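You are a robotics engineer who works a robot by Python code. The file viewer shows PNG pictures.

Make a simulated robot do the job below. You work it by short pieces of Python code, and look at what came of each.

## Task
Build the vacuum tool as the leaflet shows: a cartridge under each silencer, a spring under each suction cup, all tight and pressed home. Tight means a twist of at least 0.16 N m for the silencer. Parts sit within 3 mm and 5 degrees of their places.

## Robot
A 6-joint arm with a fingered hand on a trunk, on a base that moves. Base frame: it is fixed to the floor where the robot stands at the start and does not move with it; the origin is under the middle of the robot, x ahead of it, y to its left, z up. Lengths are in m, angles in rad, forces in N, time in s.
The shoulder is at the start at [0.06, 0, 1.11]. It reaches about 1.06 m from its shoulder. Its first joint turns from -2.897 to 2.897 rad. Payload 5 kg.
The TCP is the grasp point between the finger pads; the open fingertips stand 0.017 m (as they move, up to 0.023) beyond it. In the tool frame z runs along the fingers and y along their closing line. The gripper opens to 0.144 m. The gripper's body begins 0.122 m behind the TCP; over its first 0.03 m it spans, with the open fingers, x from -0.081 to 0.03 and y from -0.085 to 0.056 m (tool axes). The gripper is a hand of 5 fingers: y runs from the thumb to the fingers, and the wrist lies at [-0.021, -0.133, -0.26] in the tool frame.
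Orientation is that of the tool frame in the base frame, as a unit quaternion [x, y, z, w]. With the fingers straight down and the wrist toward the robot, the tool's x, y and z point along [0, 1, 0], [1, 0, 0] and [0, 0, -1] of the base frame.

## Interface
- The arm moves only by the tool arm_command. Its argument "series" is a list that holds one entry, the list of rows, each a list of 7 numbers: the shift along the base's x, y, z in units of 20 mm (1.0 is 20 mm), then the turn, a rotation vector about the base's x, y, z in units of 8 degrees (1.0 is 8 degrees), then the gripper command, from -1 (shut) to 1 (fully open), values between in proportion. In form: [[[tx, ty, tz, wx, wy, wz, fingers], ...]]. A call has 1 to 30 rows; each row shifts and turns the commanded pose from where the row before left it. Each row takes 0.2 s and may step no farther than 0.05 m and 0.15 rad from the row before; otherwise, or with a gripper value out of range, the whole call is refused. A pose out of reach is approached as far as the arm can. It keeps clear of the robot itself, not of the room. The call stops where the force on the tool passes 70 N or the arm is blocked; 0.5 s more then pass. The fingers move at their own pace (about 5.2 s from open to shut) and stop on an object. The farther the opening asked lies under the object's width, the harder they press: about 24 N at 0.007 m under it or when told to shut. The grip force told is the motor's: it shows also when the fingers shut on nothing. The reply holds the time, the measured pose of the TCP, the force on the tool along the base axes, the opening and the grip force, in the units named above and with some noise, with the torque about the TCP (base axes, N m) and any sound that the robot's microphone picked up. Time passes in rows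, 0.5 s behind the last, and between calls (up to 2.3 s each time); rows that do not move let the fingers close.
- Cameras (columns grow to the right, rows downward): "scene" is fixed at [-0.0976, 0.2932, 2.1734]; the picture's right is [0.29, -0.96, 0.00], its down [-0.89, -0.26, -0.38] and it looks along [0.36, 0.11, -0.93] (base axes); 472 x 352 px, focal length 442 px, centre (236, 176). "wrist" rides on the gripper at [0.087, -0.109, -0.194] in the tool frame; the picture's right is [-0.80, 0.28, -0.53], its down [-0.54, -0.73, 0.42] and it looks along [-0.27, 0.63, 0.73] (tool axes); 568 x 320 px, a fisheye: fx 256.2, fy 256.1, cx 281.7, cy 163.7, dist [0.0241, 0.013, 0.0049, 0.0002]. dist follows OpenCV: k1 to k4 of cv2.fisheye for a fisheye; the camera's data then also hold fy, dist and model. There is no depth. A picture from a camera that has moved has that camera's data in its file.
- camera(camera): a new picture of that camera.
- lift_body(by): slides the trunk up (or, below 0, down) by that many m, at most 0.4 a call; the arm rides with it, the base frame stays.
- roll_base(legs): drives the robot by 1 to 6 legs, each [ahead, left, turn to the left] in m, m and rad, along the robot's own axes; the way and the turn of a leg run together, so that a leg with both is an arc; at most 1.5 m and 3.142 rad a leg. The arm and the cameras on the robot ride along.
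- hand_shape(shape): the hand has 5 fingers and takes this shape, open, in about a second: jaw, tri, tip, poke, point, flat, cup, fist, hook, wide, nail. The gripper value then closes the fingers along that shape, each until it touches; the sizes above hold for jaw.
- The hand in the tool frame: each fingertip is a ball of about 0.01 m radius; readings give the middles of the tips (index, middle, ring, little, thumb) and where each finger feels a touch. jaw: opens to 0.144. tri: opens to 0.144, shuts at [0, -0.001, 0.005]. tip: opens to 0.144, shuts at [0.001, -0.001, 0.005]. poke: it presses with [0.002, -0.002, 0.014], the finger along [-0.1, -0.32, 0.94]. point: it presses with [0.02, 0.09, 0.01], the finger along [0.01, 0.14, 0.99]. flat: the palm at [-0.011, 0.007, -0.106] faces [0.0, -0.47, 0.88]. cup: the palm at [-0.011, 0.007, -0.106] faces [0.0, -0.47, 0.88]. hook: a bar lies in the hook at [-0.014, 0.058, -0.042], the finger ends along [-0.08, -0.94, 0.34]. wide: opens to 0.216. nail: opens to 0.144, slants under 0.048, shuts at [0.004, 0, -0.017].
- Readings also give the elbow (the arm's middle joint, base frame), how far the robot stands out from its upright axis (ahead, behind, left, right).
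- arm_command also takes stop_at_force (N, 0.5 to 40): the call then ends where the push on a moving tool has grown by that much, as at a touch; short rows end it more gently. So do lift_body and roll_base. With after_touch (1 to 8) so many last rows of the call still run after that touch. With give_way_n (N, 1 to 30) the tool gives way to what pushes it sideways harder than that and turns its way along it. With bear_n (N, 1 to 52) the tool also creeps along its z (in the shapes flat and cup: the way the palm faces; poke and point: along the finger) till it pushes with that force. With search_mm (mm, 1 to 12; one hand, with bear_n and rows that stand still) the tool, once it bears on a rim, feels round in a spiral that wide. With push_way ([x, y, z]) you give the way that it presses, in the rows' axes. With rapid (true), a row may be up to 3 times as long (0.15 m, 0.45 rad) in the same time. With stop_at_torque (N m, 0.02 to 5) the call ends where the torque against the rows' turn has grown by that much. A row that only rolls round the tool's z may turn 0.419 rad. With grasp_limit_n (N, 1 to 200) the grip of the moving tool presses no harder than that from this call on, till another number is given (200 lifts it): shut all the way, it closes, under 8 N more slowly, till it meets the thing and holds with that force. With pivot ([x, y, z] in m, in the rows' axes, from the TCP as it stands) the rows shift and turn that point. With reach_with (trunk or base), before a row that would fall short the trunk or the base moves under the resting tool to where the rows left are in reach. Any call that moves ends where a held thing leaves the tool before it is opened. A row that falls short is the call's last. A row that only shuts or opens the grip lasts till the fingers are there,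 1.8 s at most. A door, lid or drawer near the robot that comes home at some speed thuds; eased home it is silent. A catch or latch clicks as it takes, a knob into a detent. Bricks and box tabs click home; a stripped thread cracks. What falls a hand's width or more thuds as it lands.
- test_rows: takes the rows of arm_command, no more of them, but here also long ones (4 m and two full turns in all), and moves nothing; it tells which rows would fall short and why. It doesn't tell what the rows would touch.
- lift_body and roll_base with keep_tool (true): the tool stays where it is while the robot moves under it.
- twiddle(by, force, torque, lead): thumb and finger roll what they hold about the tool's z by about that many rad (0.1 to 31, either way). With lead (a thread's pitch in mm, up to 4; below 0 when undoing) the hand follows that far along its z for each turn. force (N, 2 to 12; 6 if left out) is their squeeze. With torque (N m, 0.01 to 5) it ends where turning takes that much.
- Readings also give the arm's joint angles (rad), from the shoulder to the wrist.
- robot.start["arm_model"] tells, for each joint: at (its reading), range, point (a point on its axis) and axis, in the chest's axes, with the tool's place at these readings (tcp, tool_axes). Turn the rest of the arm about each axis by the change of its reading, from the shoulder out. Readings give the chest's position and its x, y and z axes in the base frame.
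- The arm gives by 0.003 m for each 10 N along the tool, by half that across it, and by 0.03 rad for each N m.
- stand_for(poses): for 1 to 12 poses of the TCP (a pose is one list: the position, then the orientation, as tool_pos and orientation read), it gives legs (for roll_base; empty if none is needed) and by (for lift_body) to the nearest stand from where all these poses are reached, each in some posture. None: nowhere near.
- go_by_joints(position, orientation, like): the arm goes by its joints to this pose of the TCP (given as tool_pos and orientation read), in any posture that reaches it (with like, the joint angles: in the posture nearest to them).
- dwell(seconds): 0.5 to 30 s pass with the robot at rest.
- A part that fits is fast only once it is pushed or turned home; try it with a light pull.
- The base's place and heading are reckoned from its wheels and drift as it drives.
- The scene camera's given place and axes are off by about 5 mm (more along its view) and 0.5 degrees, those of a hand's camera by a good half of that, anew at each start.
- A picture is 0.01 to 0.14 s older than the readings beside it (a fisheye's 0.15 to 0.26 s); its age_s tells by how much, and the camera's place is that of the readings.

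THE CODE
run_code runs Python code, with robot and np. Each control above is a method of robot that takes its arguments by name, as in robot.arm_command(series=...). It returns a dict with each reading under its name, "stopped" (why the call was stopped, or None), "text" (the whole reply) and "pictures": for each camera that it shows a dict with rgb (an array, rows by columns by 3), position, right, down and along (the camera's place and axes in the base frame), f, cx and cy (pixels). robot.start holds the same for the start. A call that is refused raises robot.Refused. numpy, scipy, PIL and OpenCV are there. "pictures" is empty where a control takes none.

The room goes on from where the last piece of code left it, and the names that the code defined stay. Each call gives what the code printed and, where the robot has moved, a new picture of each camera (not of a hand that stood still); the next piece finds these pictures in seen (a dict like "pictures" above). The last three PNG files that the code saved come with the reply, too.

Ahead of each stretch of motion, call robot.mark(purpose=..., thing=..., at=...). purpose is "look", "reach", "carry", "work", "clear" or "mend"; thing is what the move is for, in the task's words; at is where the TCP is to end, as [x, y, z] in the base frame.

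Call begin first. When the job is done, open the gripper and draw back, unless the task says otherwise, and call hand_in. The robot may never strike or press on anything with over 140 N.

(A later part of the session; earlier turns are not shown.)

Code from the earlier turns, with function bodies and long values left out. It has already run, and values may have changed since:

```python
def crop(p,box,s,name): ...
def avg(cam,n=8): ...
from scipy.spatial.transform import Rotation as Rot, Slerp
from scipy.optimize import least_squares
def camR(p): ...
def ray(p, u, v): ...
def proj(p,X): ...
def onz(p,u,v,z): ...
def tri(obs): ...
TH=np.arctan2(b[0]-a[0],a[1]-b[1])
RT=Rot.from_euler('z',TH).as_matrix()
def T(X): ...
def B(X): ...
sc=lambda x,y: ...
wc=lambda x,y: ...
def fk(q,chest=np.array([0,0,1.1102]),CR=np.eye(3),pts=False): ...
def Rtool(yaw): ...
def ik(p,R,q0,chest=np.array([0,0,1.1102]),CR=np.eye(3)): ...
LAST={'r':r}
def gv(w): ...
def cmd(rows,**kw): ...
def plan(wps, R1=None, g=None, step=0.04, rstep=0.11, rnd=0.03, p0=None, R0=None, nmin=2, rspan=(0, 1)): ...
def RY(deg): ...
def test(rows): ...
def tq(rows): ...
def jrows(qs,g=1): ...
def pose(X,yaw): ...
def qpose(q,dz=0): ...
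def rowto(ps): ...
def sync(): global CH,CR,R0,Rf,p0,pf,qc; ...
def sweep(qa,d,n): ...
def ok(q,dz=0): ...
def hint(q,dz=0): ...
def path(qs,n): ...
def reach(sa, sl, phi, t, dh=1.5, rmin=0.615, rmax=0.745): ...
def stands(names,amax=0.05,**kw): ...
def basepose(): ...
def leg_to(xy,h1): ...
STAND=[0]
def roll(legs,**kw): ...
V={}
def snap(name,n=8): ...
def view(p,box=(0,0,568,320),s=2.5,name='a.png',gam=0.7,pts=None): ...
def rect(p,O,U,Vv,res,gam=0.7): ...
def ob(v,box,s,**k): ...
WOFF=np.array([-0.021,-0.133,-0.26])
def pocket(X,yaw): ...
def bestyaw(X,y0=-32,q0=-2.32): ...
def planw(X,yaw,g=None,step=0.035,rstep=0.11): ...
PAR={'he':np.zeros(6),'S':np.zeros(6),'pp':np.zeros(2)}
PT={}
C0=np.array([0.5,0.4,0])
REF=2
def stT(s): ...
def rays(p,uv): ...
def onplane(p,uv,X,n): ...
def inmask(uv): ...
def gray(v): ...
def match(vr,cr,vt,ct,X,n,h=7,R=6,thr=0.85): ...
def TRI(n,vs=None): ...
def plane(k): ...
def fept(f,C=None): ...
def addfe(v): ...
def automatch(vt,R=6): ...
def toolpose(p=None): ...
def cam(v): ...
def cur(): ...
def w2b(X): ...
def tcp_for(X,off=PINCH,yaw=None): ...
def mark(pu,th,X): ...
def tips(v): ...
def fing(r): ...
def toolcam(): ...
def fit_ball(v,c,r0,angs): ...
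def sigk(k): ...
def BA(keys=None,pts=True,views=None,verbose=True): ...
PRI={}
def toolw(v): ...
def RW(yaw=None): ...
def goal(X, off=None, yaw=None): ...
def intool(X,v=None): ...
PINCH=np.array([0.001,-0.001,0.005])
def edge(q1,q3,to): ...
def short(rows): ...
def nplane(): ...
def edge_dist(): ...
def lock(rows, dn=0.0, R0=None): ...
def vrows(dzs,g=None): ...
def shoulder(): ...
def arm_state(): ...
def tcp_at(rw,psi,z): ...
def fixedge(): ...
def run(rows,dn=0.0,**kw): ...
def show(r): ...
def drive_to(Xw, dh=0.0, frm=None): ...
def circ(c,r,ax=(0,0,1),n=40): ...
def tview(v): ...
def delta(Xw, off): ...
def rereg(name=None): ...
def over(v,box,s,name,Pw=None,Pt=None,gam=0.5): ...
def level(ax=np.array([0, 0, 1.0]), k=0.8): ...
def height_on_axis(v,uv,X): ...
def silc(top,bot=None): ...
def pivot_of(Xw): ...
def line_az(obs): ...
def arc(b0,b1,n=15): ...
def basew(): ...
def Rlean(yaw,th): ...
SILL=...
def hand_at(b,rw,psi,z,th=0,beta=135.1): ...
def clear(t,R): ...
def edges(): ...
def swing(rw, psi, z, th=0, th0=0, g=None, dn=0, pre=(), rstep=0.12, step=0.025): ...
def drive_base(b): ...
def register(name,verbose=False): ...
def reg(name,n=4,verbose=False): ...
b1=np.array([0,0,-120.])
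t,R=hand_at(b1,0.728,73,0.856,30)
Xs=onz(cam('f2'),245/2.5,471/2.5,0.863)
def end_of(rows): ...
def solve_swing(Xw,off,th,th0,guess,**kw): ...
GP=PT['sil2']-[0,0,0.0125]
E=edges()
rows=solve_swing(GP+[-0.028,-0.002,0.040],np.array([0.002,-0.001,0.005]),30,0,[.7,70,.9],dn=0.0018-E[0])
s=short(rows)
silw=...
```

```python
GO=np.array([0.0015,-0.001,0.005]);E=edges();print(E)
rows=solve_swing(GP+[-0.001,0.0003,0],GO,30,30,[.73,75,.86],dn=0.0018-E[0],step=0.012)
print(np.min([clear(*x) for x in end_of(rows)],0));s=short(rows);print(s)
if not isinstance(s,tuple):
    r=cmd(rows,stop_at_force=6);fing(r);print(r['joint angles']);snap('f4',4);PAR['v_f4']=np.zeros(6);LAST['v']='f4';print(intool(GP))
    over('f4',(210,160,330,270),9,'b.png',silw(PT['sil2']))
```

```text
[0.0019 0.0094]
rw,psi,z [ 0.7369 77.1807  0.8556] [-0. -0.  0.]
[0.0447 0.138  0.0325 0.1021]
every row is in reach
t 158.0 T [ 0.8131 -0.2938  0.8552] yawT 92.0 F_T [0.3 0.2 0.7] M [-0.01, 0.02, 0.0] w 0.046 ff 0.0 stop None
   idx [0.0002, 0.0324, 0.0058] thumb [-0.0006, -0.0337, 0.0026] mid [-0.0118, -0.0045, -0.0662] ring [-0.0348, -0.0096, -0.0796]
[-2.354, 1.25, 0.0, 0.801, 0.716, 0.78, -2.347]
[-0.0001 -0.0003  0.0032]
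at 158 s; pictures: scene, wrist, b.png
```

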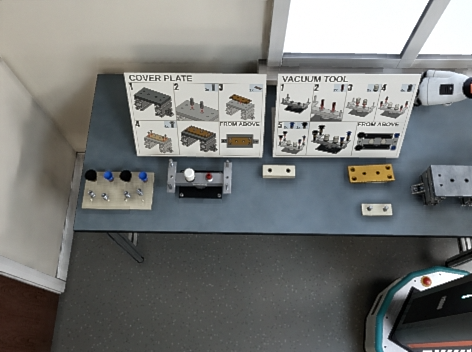

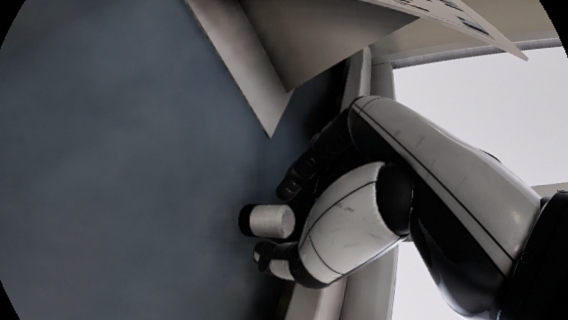

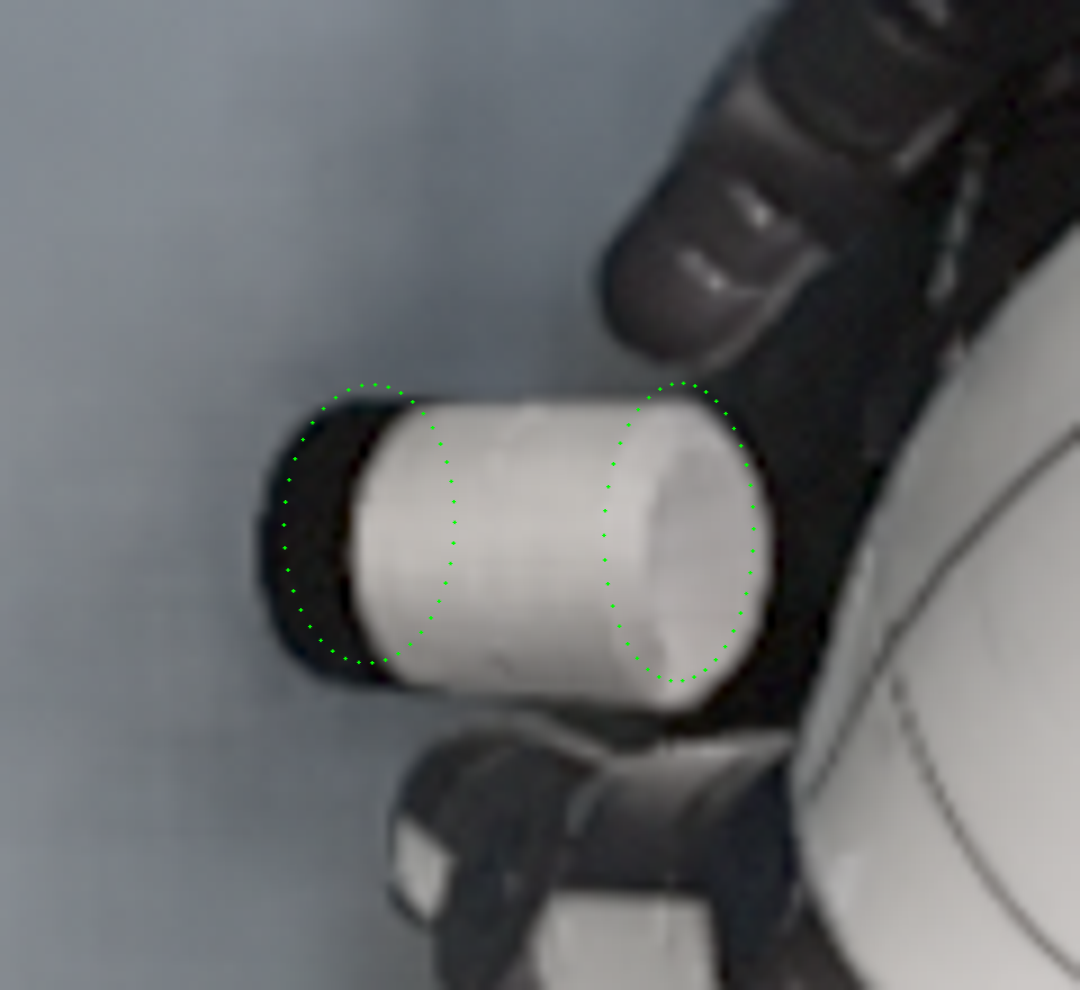

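```python
r=cmd(vrows([0,0],gv(0.023)),grasp_limit_n=9);fing(r)
snap('f5',4);PAR['v_f5']=np.zeros(6);LAST['v']='f5';over('f5',(210,160,330,270),8,'b.png',silw(PT['sil2']))
```

```text
t 159.7 T [ 0.8133 -0.2941  0.8553] yawT 91.9 F_T [-0.6 -0.3  0.8] M [-0.02, 0.04, 0.0] w 0.0286 ff 8.9 stop None
   | mean force: [-0.14, 0.04, 0.07]
   | touch: [[0.0024, 0.015, 0.0041], -, -, -, [0.0011, -0.0154, 0.0032]]
   idx [0.0013, 0.0219, 0.0051] thumb [-0.0001, -0.0245, 0.0037] mid [-0.0119, -0.0052, -0.079] ring [-0.035, -0.0093, -0.0887]
at 160 s; pictures: scene, wrist, b.png
```

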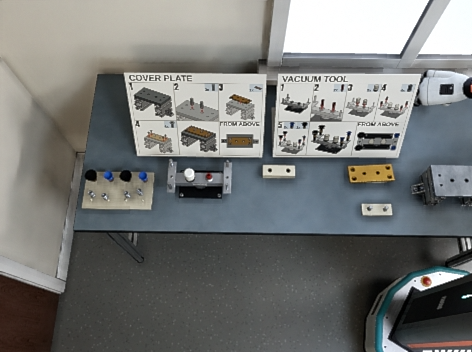

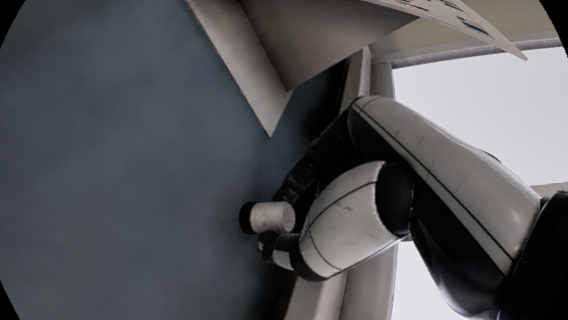

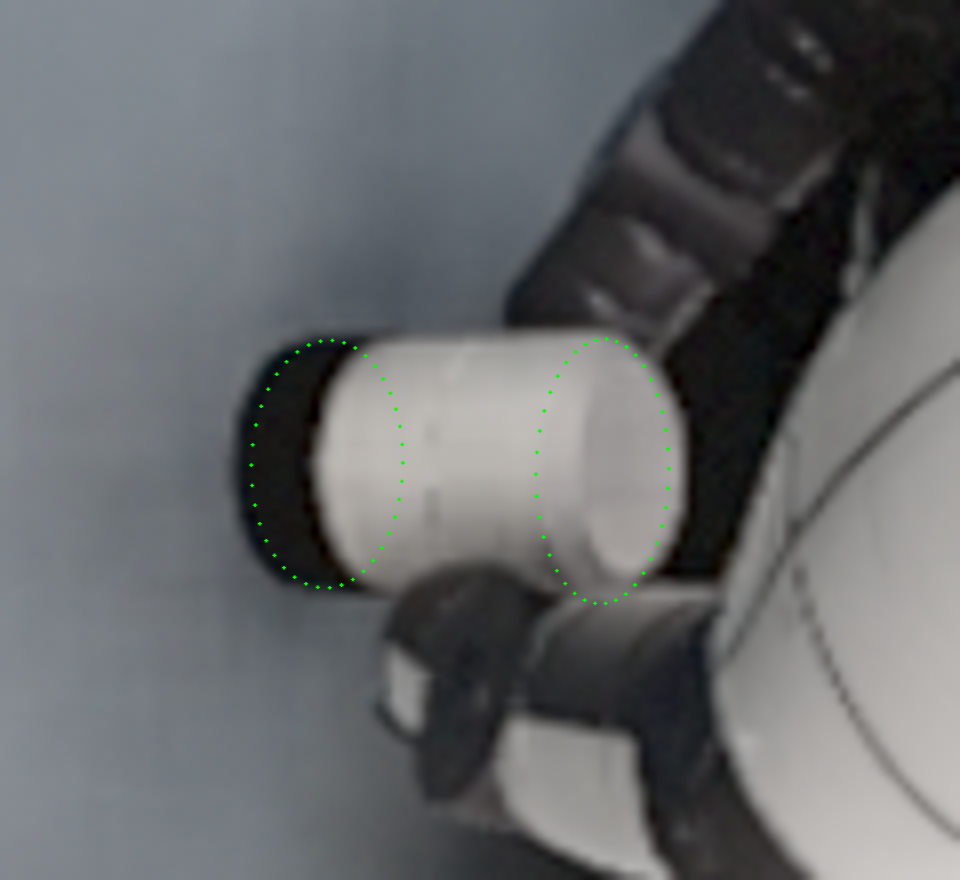

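```python
tp,tR=toolw('f5');AX=tR.T@np.array([0,0,-1.]);BOT=intool(PT['sil2']-[0,0,.0425]);print(AX,BOT)
def curve(fn,N,g=None,dn=0):
    # fn(s) -> (d_rw, d_psi, d_z, d_lean); wrist stays in the arm's plane
    g=LAST['g'] if g is None else g;p,R=cur();n=nplane();u=np.array([n[1],-n[0],0]);w0=p+R@WOFF
    def at(s):
        dr,dp,dz,dt=fn(s);Rs=Rot.from_euler('z',dp,degrees=True).as_matrix()@R@Rot.from_euler('y',-dt,degrees=True).as_matrix()
        X=w0+u*dr+n*dn*min(1,4*s)-Rs@WOFF;X[2]=p[2]+dz;return X,Rs
    w=np.array([min(1,(i+.7)/2.7,(N-i-.3)/2.7) for i in range(N)]);Q=[at(s) for s in np.r_[0,np.cumsum(w)]/w.sum()]
    return [list((b[0]-a[0])/.02)+list(Rot.from_matrix(b[1]@a[1].T).as_rotvec()/np.radians(8))+[g] for a,b in zip(Q[:-1],Q[1:])]
r0,ps0=arm_state();E=edges();print(E)
rows=curve(lambda s:((.67-r0)*(1-(1-min(1,s/.45))**2),(-7-ps0)*np.interp(s,[0,.12,.25,1],[0,0,.08,1]),.12*(1-(1-min(1,s/.7))**2),0),20,gv(0.02),0.0018-E[0])
cl=np.min([clear(*x) for x in end_of(rows)],0);print(cl,max(x[0][0] for x in end_of(rows)),max(np.linalg.norm(x[3:6]) for x in rows)*np.radians(8));s=short(rows);print(s)
if not isinstance(s,tuple) and cl.min()>0.025:
    mark('carry','silencer',w2b(PT['portR'])+[0,0,.03]);r=cmd(rows);fing(r);print(r['joint angles'],arm_state())
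    snap('f6',4);PAR['v_f6']=np.zeros(6);LAST['v']='f6'
    rw,ps=arm_state();b2=np.array([0,0,-90.5]);t,R=hand_at(b2,rw,ps,.975,30);b2[:2]=(PT['portR']-t-R@BOT)[:2];print(b2)
    for mid in ([-0.2,-0.45,-115],[-0.22,-0.42,-112],[-0.2,-0.38,-112],[-0.2,-0.42,-115]):
        print(mid,np.min([clear(*hand_at(x,rw,ps,.975,30)) for x in arc(basew(),np.array(mid,float))+arc(np.array(mid,float),b2,30)],0))
```

```text
[0.4954 0.0042 0.8686] [0.015  0.     0.0294]
[0.0019 0.0097]
[0.0479 0.1055 0.0204 0.0984] 0.8232281394288828 0.10130035404975876
every row is in reach
at 160 s; pictures: scene, wrist
```

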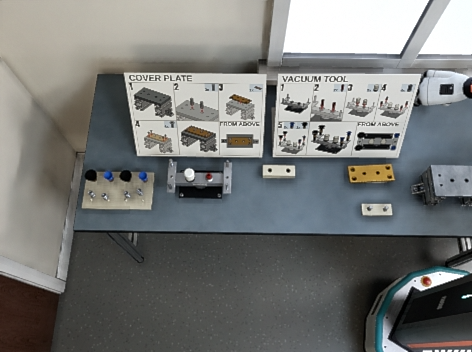

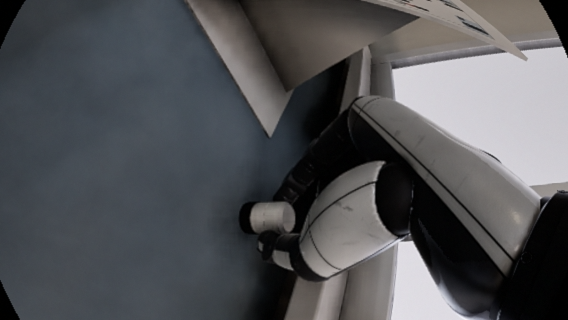

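```python
mark('carry','silencer',w2b(PT['portR'])+[0,0,.03]);r=cmd(rows);fing(r);print(r['joint angles'],arm_state())
snap('f6',4);PAR['v_f6']=np.zeros(6);LAST['v']='f6'
rw,ps=arm_state();b2=np.array([0,0,-90.5]);t,R=hand_at(b2,rw,ps,.975,30);b2[:2]=(PT['portR']-t-R@BOT)[:2];print(b2)
for mid in ([-0.2,-0.45,-115],[-0.22,-0.42,-112],[-0.2,-0.38,-112],[-0.2,-0.42,-115]):
    print(mid,np.min([clear(*hand_at(x,rw,ps,.975,30)) for x in arc(basew(),np.array(mid,float))+arc(np.array(mid,float),b2,30)],0))
print('direct',np.min([clear(*hand_at(x,rw,ps,.975,30)) for x in arc(basew(),b2,40)],0))
over('f6',(210,160,330,270),7,'b.png',None,silc(BOT-AX*.0425,BOT))
```

```text
t 164.2 T [ 0.7883 -0.5398  0.9741] yawT 7.7 F_T [-1.   0.1 -0.5] M [0.0, 0.04, 0.0] w 0.0286 ff 9.2 stop None
   | touch: [[0.0023, 0.0151, 0.0032], -, -, -, [0.0003, -0.015, 0.0037]]
   idx [0.0013, 0.0219, 0.0051] thumb [-0.0001, -0.0245, 0.0037] mid [-0.0117, -0.0043, -0.0834] ring [-0.0344, -0.006, -0.0925]
[-2.354, 0.824, 0.0, 1.272, -1.143, 0.7, 0.469] (np.float64(0.6688097396364446), np.float64(-7.1165628411687125))
[ -0.1651   0.015  -90.5   ]
[-0.2, -0.45, -115] [0.062  0.1056 0.0519 0.0443]
[-0.22, -0.42, -112] [0.0829 0.1088 0.0519 0.0442]
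[-0.2, -0.38, -112] [0.0615 0.1088 0.0519 0.0442]
[-0.2, -0.42, -115] [0.0628 0.1088 0.0519 0.0444]
direct [0.0045 0.1088 0.0519 0.1786]
at 164 s; pictures: scene, wrist, b.png
```

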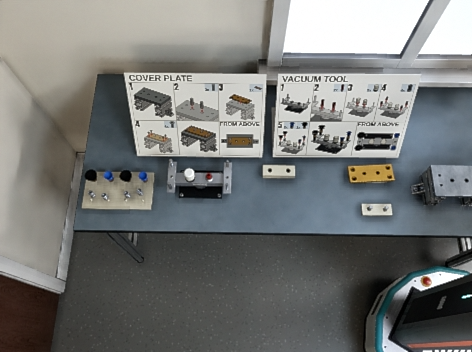

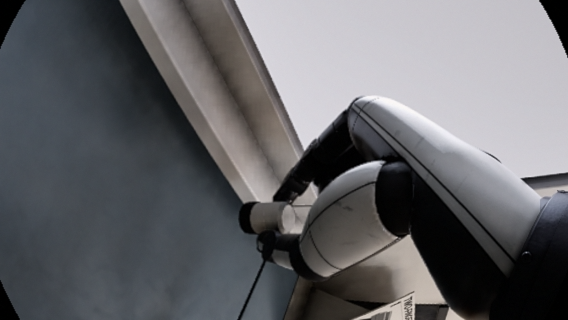

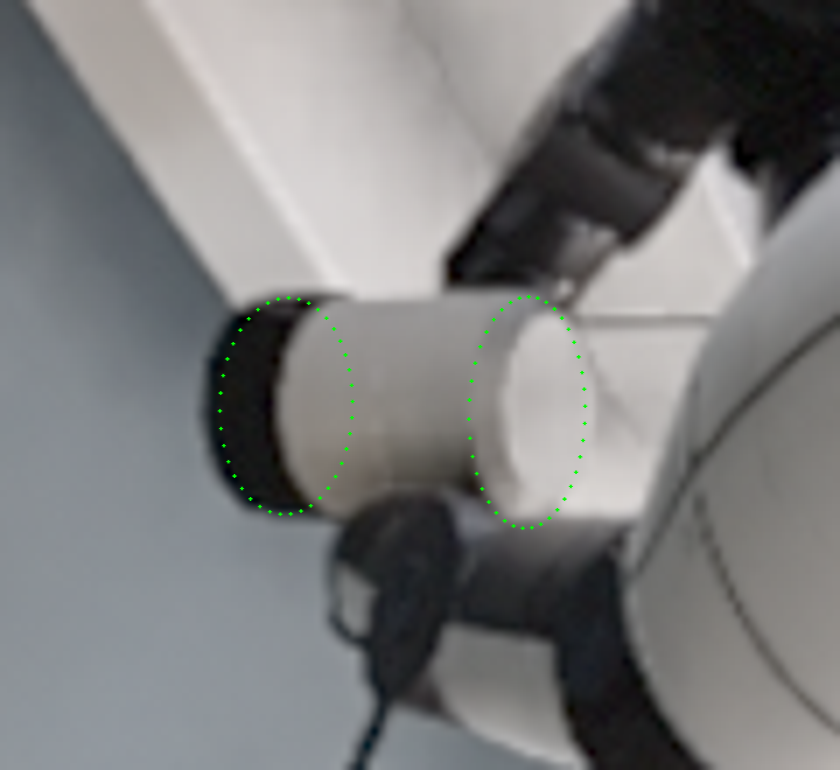

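```python
def rep_of(b,par):
    R=Rot.from_euler('z',par[2]).as_matrix();ts=C0-R@C0+[par[0],par[1],0];return B(R.T@(np.array([b[0],b[1],0])-ts))[:2],np.radians(b[2])+TH-par[2]
def leg_between(a,b):
    d=Rot.from_euler('z',-a[1]).as_matrix()[:2,:2]@(b[0]-a[0]);th=b[1]-a[1]
    Vm=np.eye(2) if abs(th)<1e-6 else np.array([[np.sin(th),-(1-np.cos(th))],[1-np.cos(th),np.sin(th)]])/th
    v=np.linalg.solve(Vm,d);return [float(v[0]),float(v[1]),float(th)]
m=rep_of([-0.21,-0.42,-112],PAR[8]);e=rep_of(b2,0.75*PAR[7]+0.25*PAR[8])
roll([leg_between(basepose(),m),leg_between(m,e)]);fing(LAST['r'])
reg('g1',verbose=True);print(PT['portR']-toolw('g1')[0]-toolw('g1')[1]@BOT,toolw('g1')[1]@AX)
over('g1',(130,160,330,310),6.5,'b.png',[circ(PT['portR'],.011),PT['sL'],PT['sR'],PT['pNR'],PT['NR'],PT['FR'],PT['portR']+[0,0,.0145]],silc(BOT-AX*.0425,BOT))
```

```text
t 168.7 T [0.4911 0.4022 0.9733] yawT 36.5 F_T [-0.4  0.1  0.1] M [0.01, 0.0, -0.03] w 0.0299 ff 9.2 stop None
   | touch: [[0.0023, 0.0138, 0.0033], -, -, -, [0.0006, -0.0154, 0.0032]]
base T [-0.1622  0.0152] -91.1 q [-2.356, 0.824, 0.0, 1.274, -1.148, 0.702, 0.469]
   idx [0.0013, 0.0219, 0.0051] thumb [-0.0011, -0.0237, 0.0045] mid [-0.0124, -0.0029, -0.0831] ring [-0.0344, -0.006, -0.0925]
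g1  auto 95 med 0.07
10 [0.0014 0.0062 0.0025] +- [0.0009 0.001  0.0025]
v_g1 [-0.      0.      0.0002  0.0015  0.      0.    ]
stand 10 [0.0014 0.0062 0.0025] 98
g1 95 matches; tool [0.4926 0.4062 0.9743] z [ 0.296 -0.397 -0.869] corr [-0.      0.      0.0002  0.0015  0.      0.    ]
[-0.0083  0.0105 -0.0507] [ 0.0031  0.0031 -1.    ]
at 169 s; pictures: scene, wrist, b.png
```

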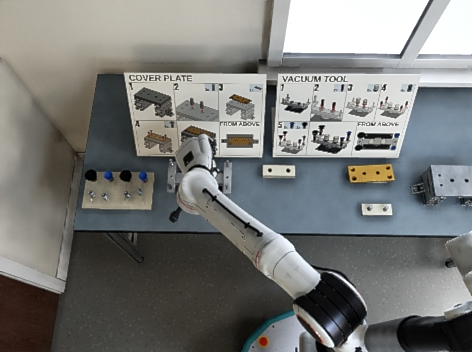

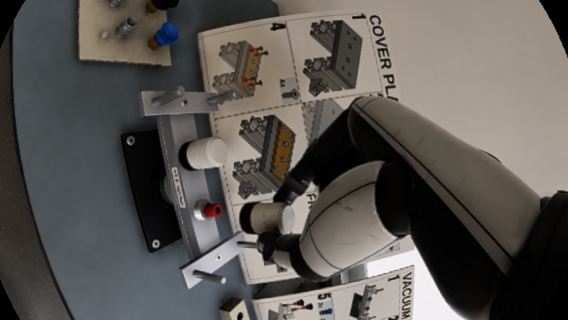

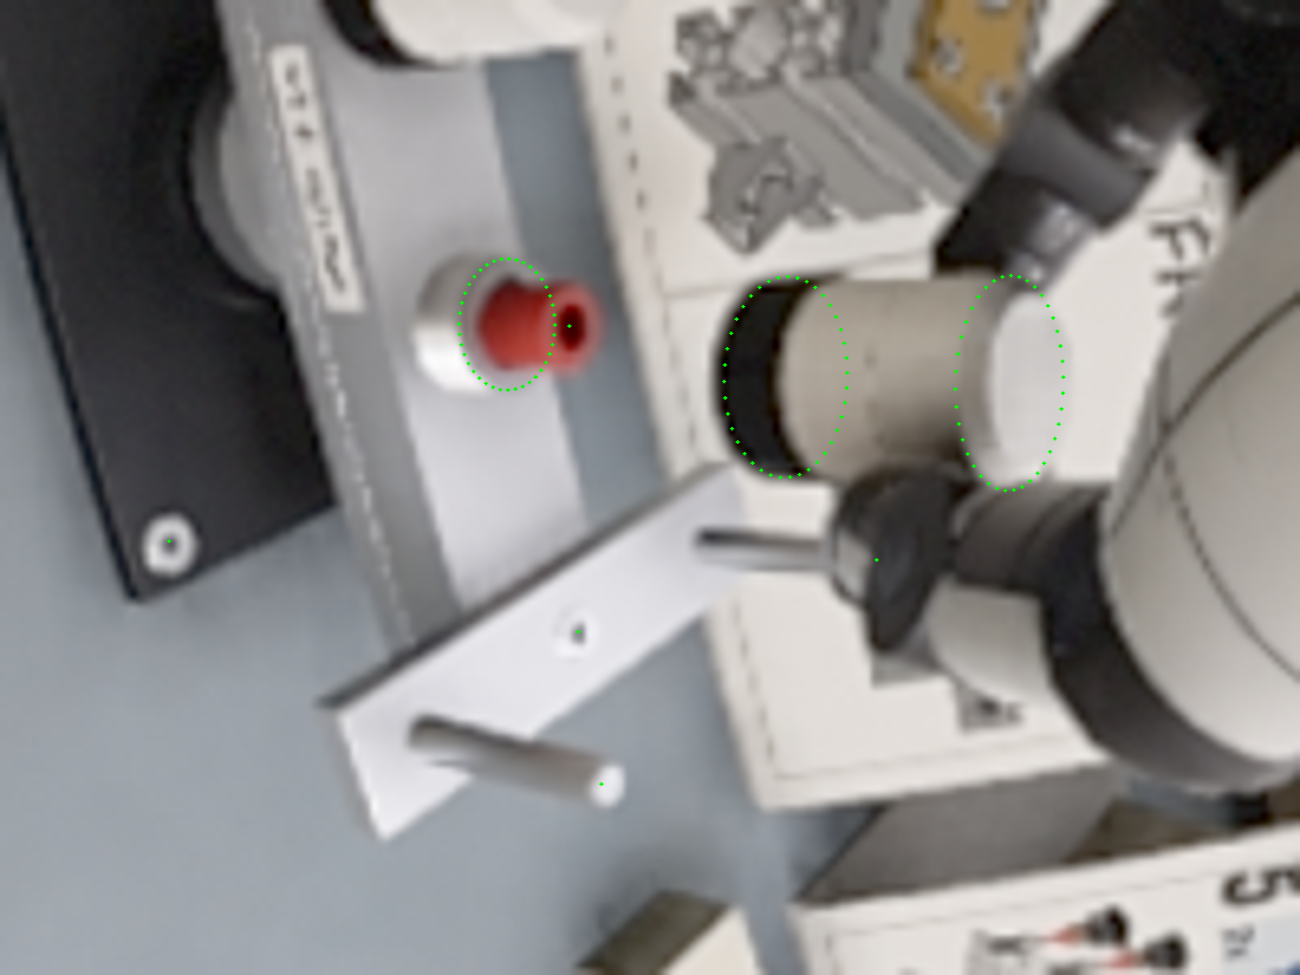

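```python
ob('g1',(130,160),6.5,NR=(604,785),sR=(579,634),pNR=(171,544))
BOT=BOT+[0.0011,-0.0007,-0.0006]
p0=cur()[0];X=p0+delta(PT['portR']+[0,0,0.005],BOT)
r=run(plan([X+[0,0,0.018],X],level(AX,k=.5),step=0.01,rnd=0.008),fixedge())
reg('g2');e=T(delta(PT['portR'],BOT));print(e,toolw('g2')[1]@AX)
over('g2',(200,180,310,270),10,'b.png',[circ(PT['portR'],.011),circ(PT['portR']-[0,0,.01],.011)],silc(BOT-AX*.0425,BOT))
```

```text
edge 0.0023
t 170.4 T [0.4843 0.4113 0.9284] yawT 41.9 F_T [-0.2 -0.2 -0.3] M [-0.01, 0.02, 0.0] w 0.029 ff 9.4 stop None
   | touch: [[0.0017, 0.0152, 0.0039], -, -, -, [0.0012, -0.0155, 0.003]]
   idx [0.0002, 0.0225, 0.005] thumb [-0.0003, -0.024, 0.0037] q [-2.356, 0.866, 0.0, 1.323, -1.218, 0.567, 0.571]
g2 45 matches; tool [0.4849 0.417  0.9285] z [ 0.33  -0.368 -0.869] corr [-0.0005  0.0005  0.0006  0.0013 -0.0004  0.0009]
[ 0.0007 -0.0009 -0.0049] [ 0.0011  0.0029 -1.    ]
at 170 s; pictures: scene, wrist, b.png
```

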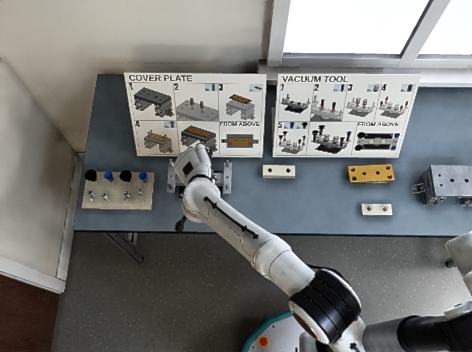

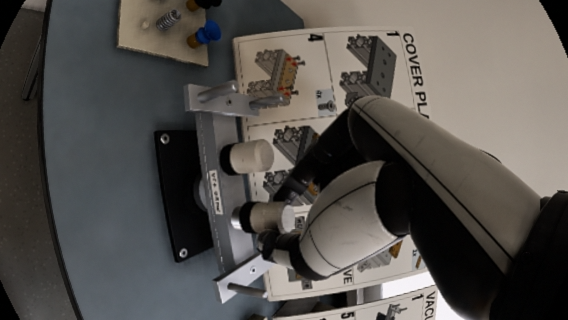

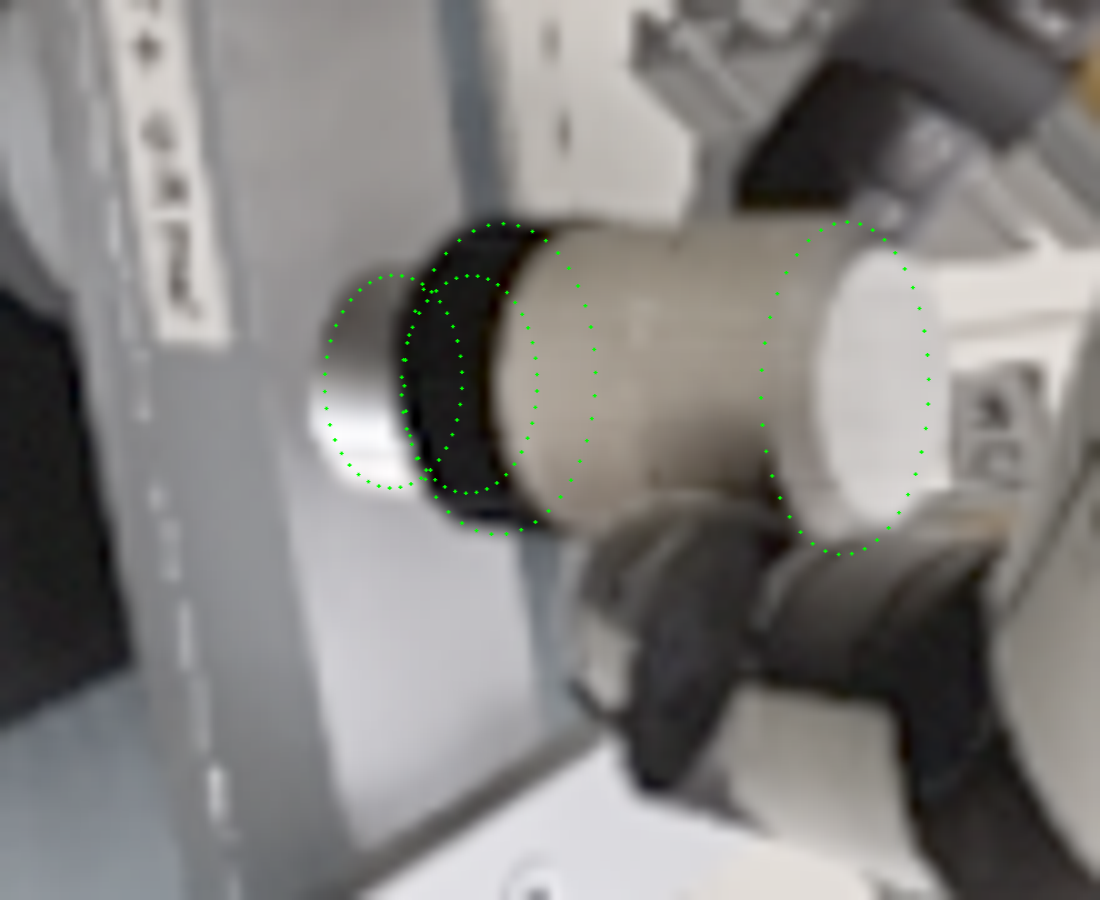

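```python
d=delta(PT['portR']-[0,0.0005,0],BOT);d[2]=-0.0015
r=run([list(d/.02)+[0,0,0,LAST['g']]]+vrows([-.0015]*11),fixedge(),stop_at_force=4)
reg('g3');e=T(delta(PT['portR'],BOT));print(e)
over('g3',(200,180,310,270),10,'b.png',[circ(PT['portR']-[0,0,.01],.011)],silc(BOT-AX*.0425,BOT))
```

```text
edge 0.0021
t 172.7 T [0.484  0.4105 0.92  ] yawT 41.4 F_T [-0.9  0.7  1.7] M [-0.02, -0.01, -0.02] w 0.0286 ff 8.5 stop stopped in row 9: the force on the tool changed by as much as was asked; the commanded pose now lies on the row's line, as far along as the tool got
   | touch: [[0.0019, 0.0152, 0.0037], -, -, -, [0.001, -0.0154, 0.0022]]
   | stopped in row 9: the force on the tool changed by as much as was asked; the commanded pose now lies on the row's line, as far along as the tool got
   idx [0.0002, 0.0225, 0.005] thumb [0.0001, -0.0236, 0.0041] q [-2.356, 0.883, 0.0, 1.318, -1.234, 0.569, 0.593]
g3 43 matches; tool [0.4857 0.4159 0.9191] z [ 0.325 -0.372 -0.87 ] corr [-0.0007  0.0001 -0.0003 -0.0001 -0.0001  0.0009]
[-0.      0.0003  0.0045]
at 173 s; pictures: scene, wrist, b.png
```

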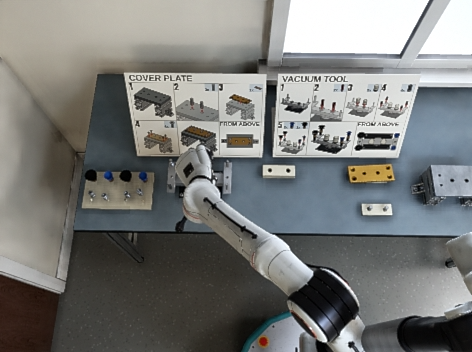

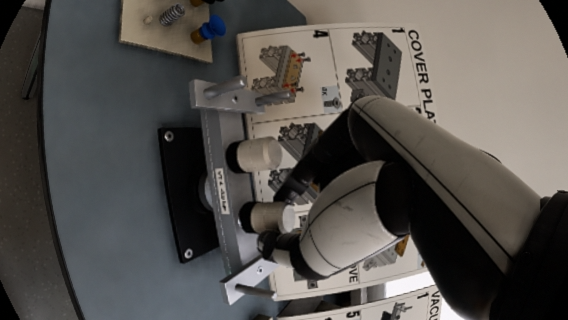

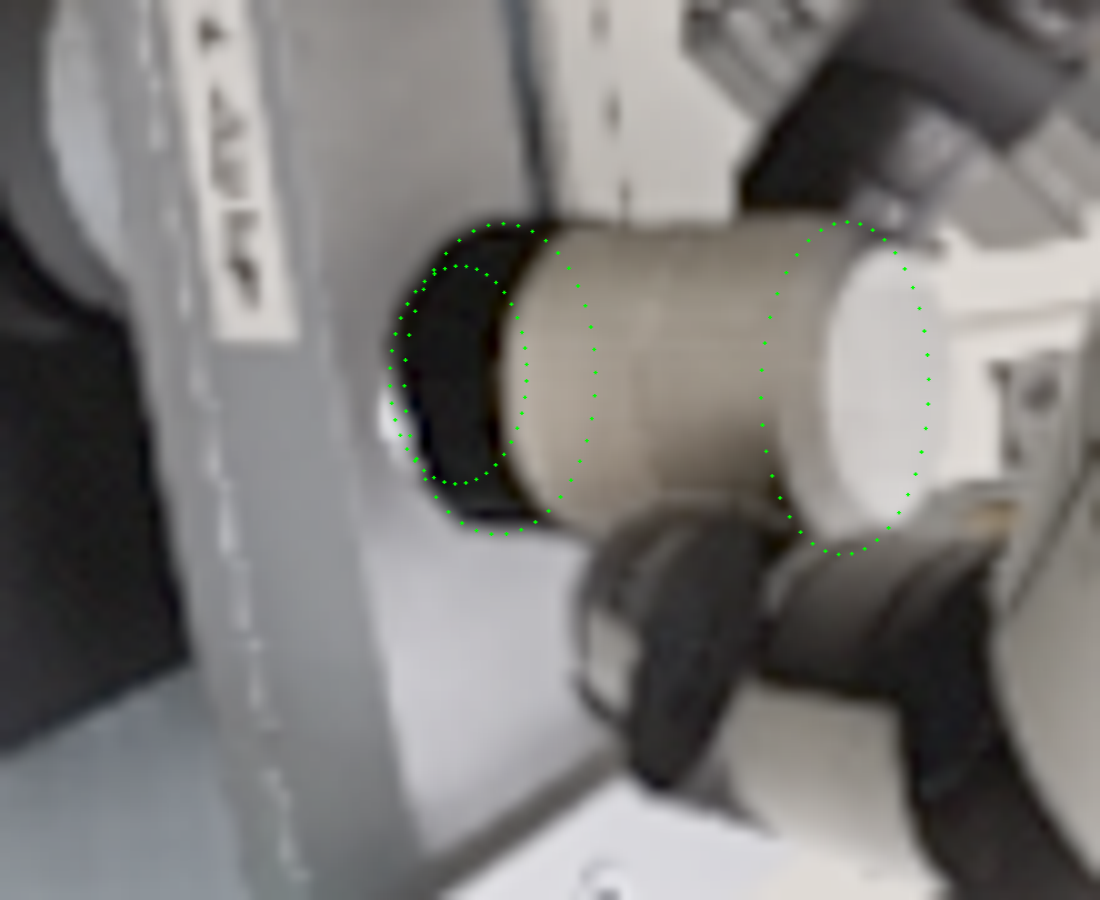

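```python
def unlean(dth,Xw,off,N,g,dn=0):
    p,R=cur();n=nplane();c=(p+R@WOFF)@n;tp,tR=toolw(LAST['v']);M=stT(STAND[0])[0]@RT.T
    d0=M.T@(np.array(Xw)-tp);off0=R.T@d0;Q=[];a=0
    w=np.array([min(1,(i+.7)/2.7,(N-i-.3)/2.7) for i in range(N)])
    for s in np.r_[0,np.cumsum(w)]/w.sum():
        def at(a):
            Rs=Rot.from_euler('z',a).as_matrix()@R@Rot.from_euler('y',-dth*s,degrees=True).as_matrix();return p+d0-Rs@(off0+(off-off0)*s),Rs
        a=least_squares(lambda x:1e3*((at(x[0])[0]+at(x[0])[1]@WOFF)@n-c-dn*min(1,4*s)),[a]).x[0];Q.append(at(a))
    print('yaw change',np.degrees(a))
    return [list((b[0]-a[0])/.02)+list(Rot.from_matrix(b[1]@a[1].T).as_rotvec()/np.radians(8))+[g] for a,b in zip(Q[:-1],Q[1:])]
tR=toolw('g3')[1];th=np.degrees(np.arcsin(-tR[2,0]));print(th)
rows=vrows([0],gv(0.044))+unlean(-th,np.r_[PT['portR'][:2],0.9148],np.array([0.001,-0.0005,0.005]),11,gv(0.044),fixedge());s=short(rows);print(s,end_of(rows)[-1])
if not isinstance(s,tuple):
    mark('work','silencer',cur()[0]-[0,0,0.004]);r=cmd(rows);fing(r);print(r['joint angles'],arm_state(),edges())
    reg('g4');print(intool(PT['portR']))
    over('g4',(200,170,320,270),9,'b.png',[circ(PT['portR']-[0,0,.005],.0155),circ(PT['portR']+[0,0,.0375],.0115)])
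```

```text
29.58804752237929
edge 0.0025
yaw change -67.31360874684457
every row is in reach (array([0.4853, 0.4143, 0.9198]), array([[ 0.4354,  0.9002, -0.0031],
       [ 0.9002, -0.4354,  0.0015],
       [-0.    , -0.0035, -1.    ]]))
Traceback (most recent call last):
  File "code93", line 15, in <module>
    mark('work','silencer',cur()[0]-[0,0,0.004]);r=cmd(rows);fing(r);print(r['joint angles'],arm_state(),edges())
                                                   ~~~^^^^^^
  File "code6", line 13, in cmd
    r=robot.arm_command(series=[[[float(x) for x in row] for row in rows]],**kw);LAST['r']=r;LAST['g']=rows[-1][6];show(r);return r
Refused: row 5 steps farther than a row can; nothing moved
at 173 s; pictures: scene, wrist
```

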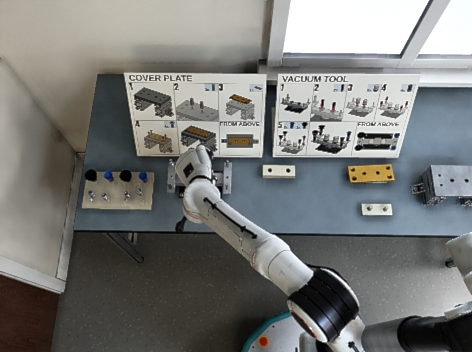

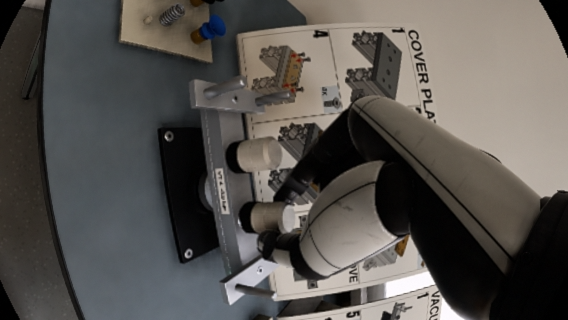

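```python
rows=vrows([0],gv(0.044))+unlean(-th,np.r_[PT['portR'][:2],0.9148],np.array([0.001,-0.0005,0.005]),15,gv(0.044),-0.0005);s=short(rows);print(s,max(np.linalg.norm(x[3:6]) for x in rows)*np.radians(8))
if not isinstance(s,tuple):
    r=cmd(rows);fing(r);print(r['joint angles'],arm_state(),edges())
    reg('g4');print(intool(PT['portR']))
    over('g4',(200,170,320,270),9,'b.png',[circ(PT['portR']-[0,0,.005],.0155),circ(PT['portR']+[0,0,.0375],.0115)])
```

```text
yaw change -66.88176275961328
every row is in reach 0.1149309698966692
t 177.2 T [0.4842 0.4078 0.9213] yawT -25.4 F_T [-0.6 -0.2  0. ] M [-0.07, 0.01, 0.02] w 0.0458 ff 0.1 stop None
   idx [0.0012, 0.0324, 0.0046] thumb [0.0006, -0.0338, 0.0038] mid [-0.0131, -0.0051, -0.067] ring [-0.0348, -0.0102, -0.0776]
[-2.358, 1.035, 0.0, 0.972, -1.054, 1.187, 1.243] (np.float64(0.715064627303862), np.float64(-69.37667887868623)) [0.0022 0.0074]
g4 225 matches; tool [0.485  0.4137 0.9198] z [-0.001 -0.003 -1.   ] corr [-0.0009 -0.0011 -0.0002  0.0013 -0.      0.0011]
[ 0.0018 -0.0005  0.0292]
at 177 s; pictures: scene, wrist, b.png
```

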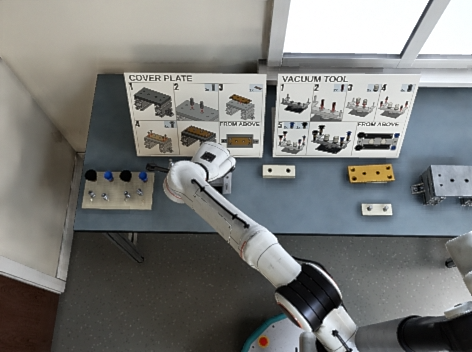

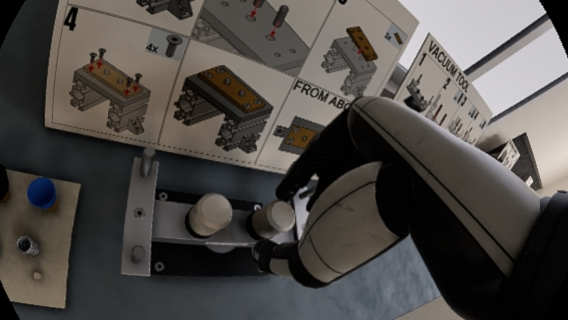

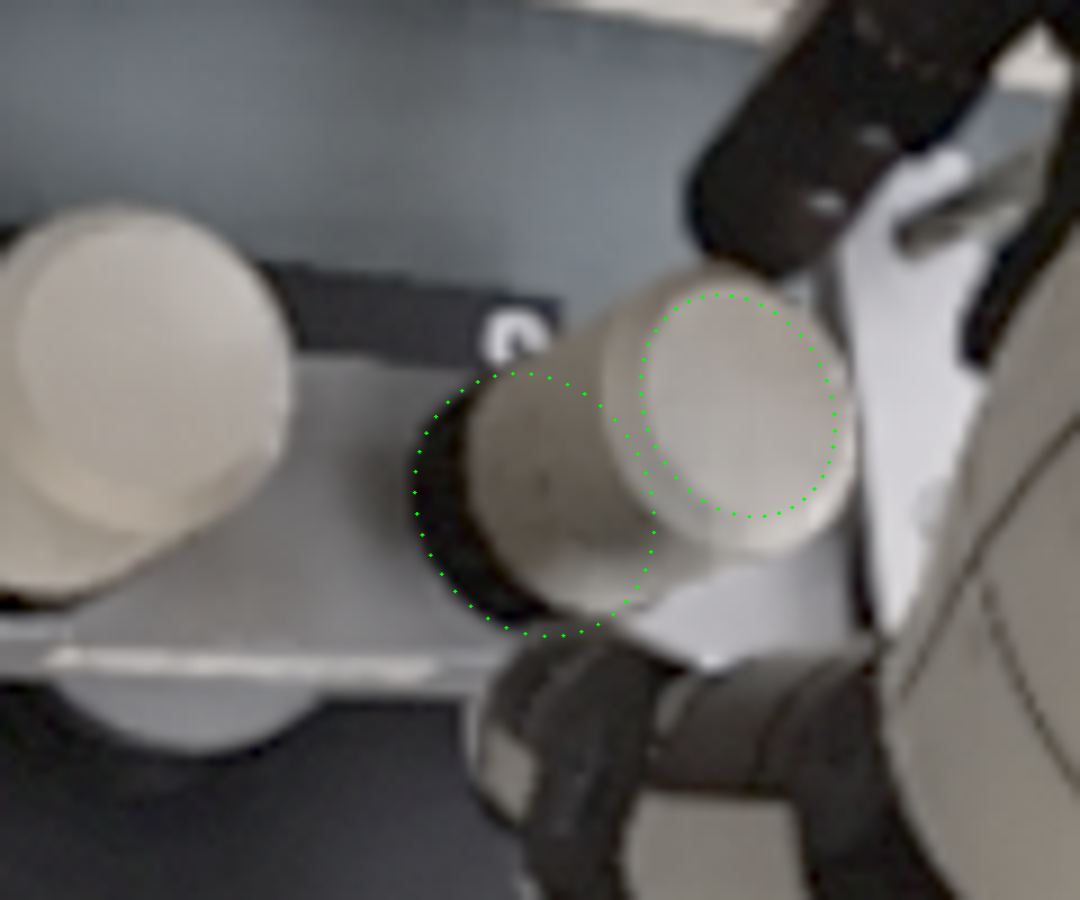

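```python
r=cmd(vrows([0],gv(0.022)),grasp_limit_n=10);fing(r)
r=robot.twiddle(by=20.0,force=12,torque=0.22,lead=1.8);LAST['r']=r;show(r);fing(r);print(r['joint angles'])
reg('g5');print(intool(PT['portR']),edges())
over('g5',(200,170,320,270),9,'b.png',[circ(PT['portR']-[0,0,.010],.0155),circ(PT['portR']+[0,0,.0325],.0115)])
```

```text
t 178.5 T [0.4848 0.4076 0.9198] yawT -25.4 F_T [-1.2  0.2 -0.1] M [0.0, 0.01, -0.02] w 0.0303 ff 10.3 stop None
   | mean force: [0.17, -0.24, -0.03]
   | touch: [[0.0002, 0.0155, 0.0052], -, -, -, [0.001, -0.0146, 0.0037]]
   idx [0.0011, 0.0223, 0.0046] thumb [0.0002, -0.0239, 0.0037] mid [-0.0114, -0.0052, -0.0746] ring [-0.0339, -0.0104, -0.0847]
t 223.1 T [0.4837 0.4085 0.915 ] yawT -25.3 F_T [ 0.8 -0.6  0.9] M [0.0, -0.03, 0.01] w 0.0262 ff 9.9 stop the wrist has no room to roll
   | mean force: [0.55, -0.47, 0.21]
   | touch: [[0.0008, 0.0156, 0.0061], -, -, -, [-0.0001, -0.015, 0.0039]]
   | fingers rolled: 15.952
   | strokes: 20
   | stopped: the wrist has no room to roll
   idx [0.0002, 0.0216, 0.0062] thumb [0.0002, -0.0239, 0.0037] mid [-0.0119, -0.0043, -0.0824] ring [-0.0359, -0.0082, -0.0918]
[-2.358, 1.044, 0.0, 0.972, -1.056, 1.182, 1.25]
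g5 224 matches; tool [0.4854 0.4142 0.914 ] z [-0.001 -0.005 -1.   ] corr [-0.0003 -0.0006  0.0005  0.0003  0.001   0.001 ]
[ 0.0012 -0.0007  0.0234] [0.0022 0.0074]
at 223 s; pictures: scene, wrist, b.png
```

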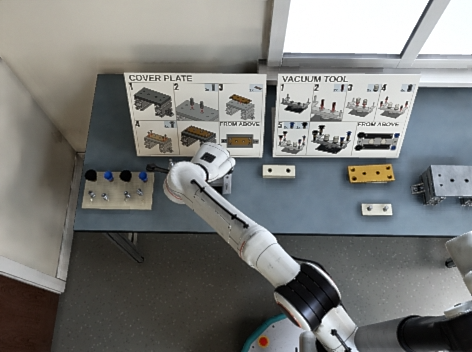

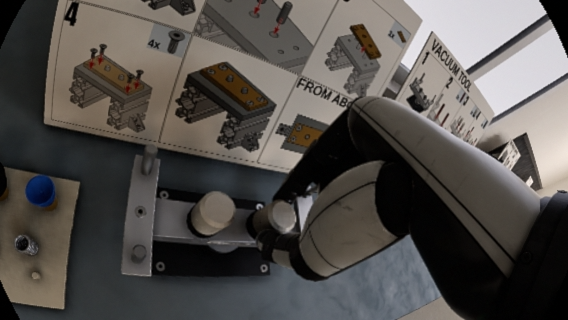

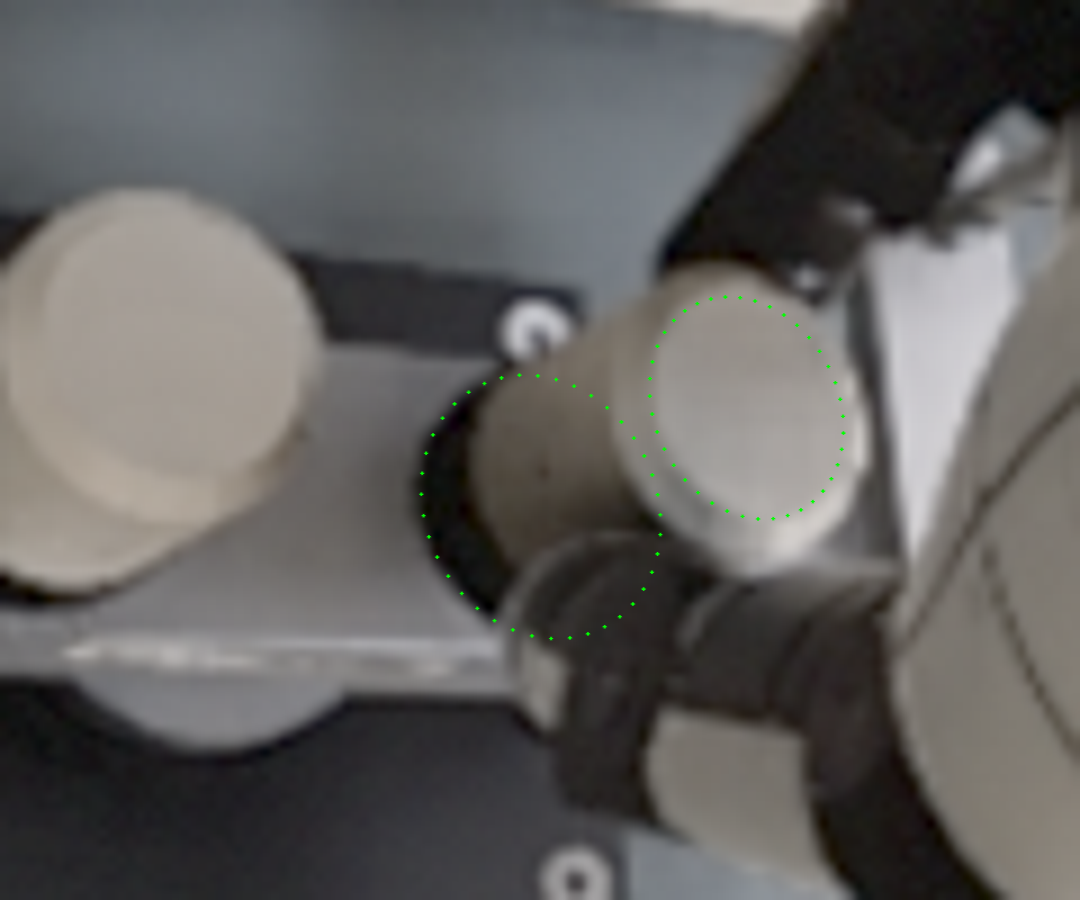

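```python
r=cmd(vrows([0],gv(0.016)),grasp_limit_n=20)
def tighten(N,lat):
    R=cur()[1];n=nplane();u=np.array([n[1],-n[0],0]);rows=[]
    for i in range(N):
        R1=Rot.from_euler('z',-0.02).as_matrix()@R;al=(((R1-R)@WOFF)@n-lat)/0.26;R1=Rot.from_rotvec(u*al).as_matrix()@R1
        rows.append([0,0,0]+list(Rot.from_matrix(R1@R.T).as_rotvec()/np.radians(8))+[gv(0.016)]);R=R1
    return rows
rows=tighten(13,0.00045);s=short(rows);print(s)
if not isinstance(s,tuple):
    r=cmd(rows,stop_at_torque=0.25,pivot=pivot_of(PT['portR']));print(r['joint angles'])
    r=robot.dwell(seconds=0.5);LAST['r']=r;show(r)
```

```text
t 223.7 T [0.4835 0.4086 0.915 ] yawT -25.4 F_T [-0.2  0.3  0. ] M [0.0, -0.02, -0.01] w 0.0249 ff 19.5 stop None
   | mean force: [0.65, -0.25, 0.09]
   | touch: [[0.0005, 0.0147, 0.0048], -, -, -, [0.0001, -0.0151, 0.0037]]
every row is in reach
t 226.9 T [0.4848 0.4084 0.9145] yawT -34.9 F_T [-0.5 -0.3 -1.2] M [0.0, -0.06, 0.28] w 0.0248 ff 20.6 stop stopped in row 10: the torque grew by the amount asked; the commanded pose is now the measured one
   | touch: [[0.0008, 0.0137, 0.0045], -, -, -, [-0.0023, -0.0149, 0.0045]]
   | stopped in row 10: the torque grew by the amount asked; the commanded pose is now the measured one
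[-2.363, 1.124, 0.0, 0.819, -1.07, 1.363, 1.265]
t 227.4 T [0.4849 0.4084 0.9145] yawT -34.9 F_T [-0.7 -0.6  0. ] M [0.06, -0.05, 0.22] w 0.0248 ff 19.9 stop None
   | mean force: [-0.8, -0.64, -0.04]
   | touch: [[0.0013, 0.0144, 0.0049], -, -, -, [-0.0026, -0.0144, 0.0042]]
at 227 s; pictures: scene, wrist
```

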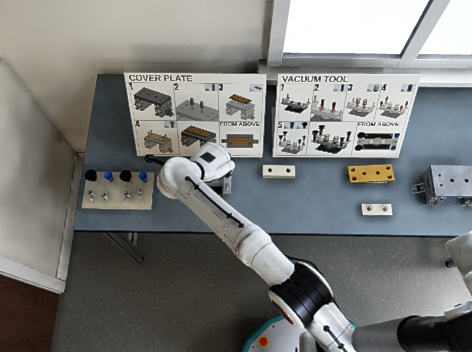

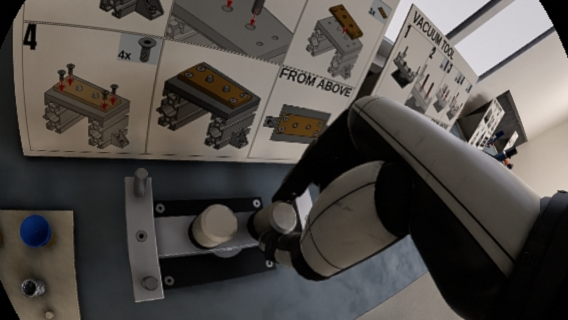

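```python
reg('g6')
ob('p1',(0,100),6.5,sp2=(95,574),sp3=(416,707),sp4=(630,768),B1=(301,290),B2=(783,550),K2=(530,420),tFR=(955,566),tNR=(716,1133),k4=(632,930),k3=(376,803))
ob('s11',(35,85),6.5,sp1=(285,335),sp2=(398,507),sp3=(687,716),sp4=(876,826),B1=(659,305),B2=(1069,667),K1=(480,135),K2=(857,487),tNL=(52,441),tNR=(856,1186),tFR=(1188,718),k4=(826,977),k3=(607,795))
for n in ['sp2','sp3','sp4','B1','B2','K2','tFR','tNR','k4','k3']: print(n,*TRI(n))
view(cam('g1'),(75,0,245,125),8,'a.png',0.55)
view(cam('s4'),(0,175,140,315),9,'b.png',0.55)
view(cam('g2'),(110,0,290,125),7.5,'c.png',0.55)
```

```text
g6 291 matches; tool [0.4862 0.4148 0.9138] z [-0.011  0.013 -1.   ] corr [-0.0003 -0.0007 -0.0014  0.0017  0.0004  0.0016]
sp2 [0.4276 0.7521 0.8487] [0.0, 0.0]
sp3 [0.4364 0.6809 0.8524] [0.0001, 0.0001]
sp4 [0.4459 0.64   0.8492] [0.0002, 0.0002]
B1 [0.4925 0.744  0.8611] [0.0002, 0.0002]
B2 [0.494  0.6309 0.8612] [0.0001, 0.0001]
K2 [0.4922 0.6869 0.8629] [0.0001, 0.0001]
tFR [0.5209 0.6028 0.8257] [0.0006, 0.0006]
tNR [0.3924 0.6    0.8253] [0.0001, 0.0001]
k4 [0.4208 0.6295 0.8306] [0.0, 0.0]
k3 [0.4194 0.6856 0.8314] [0.0001, 0.0001]
at 227 s; pictures: a.png, b.png, c.png
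```

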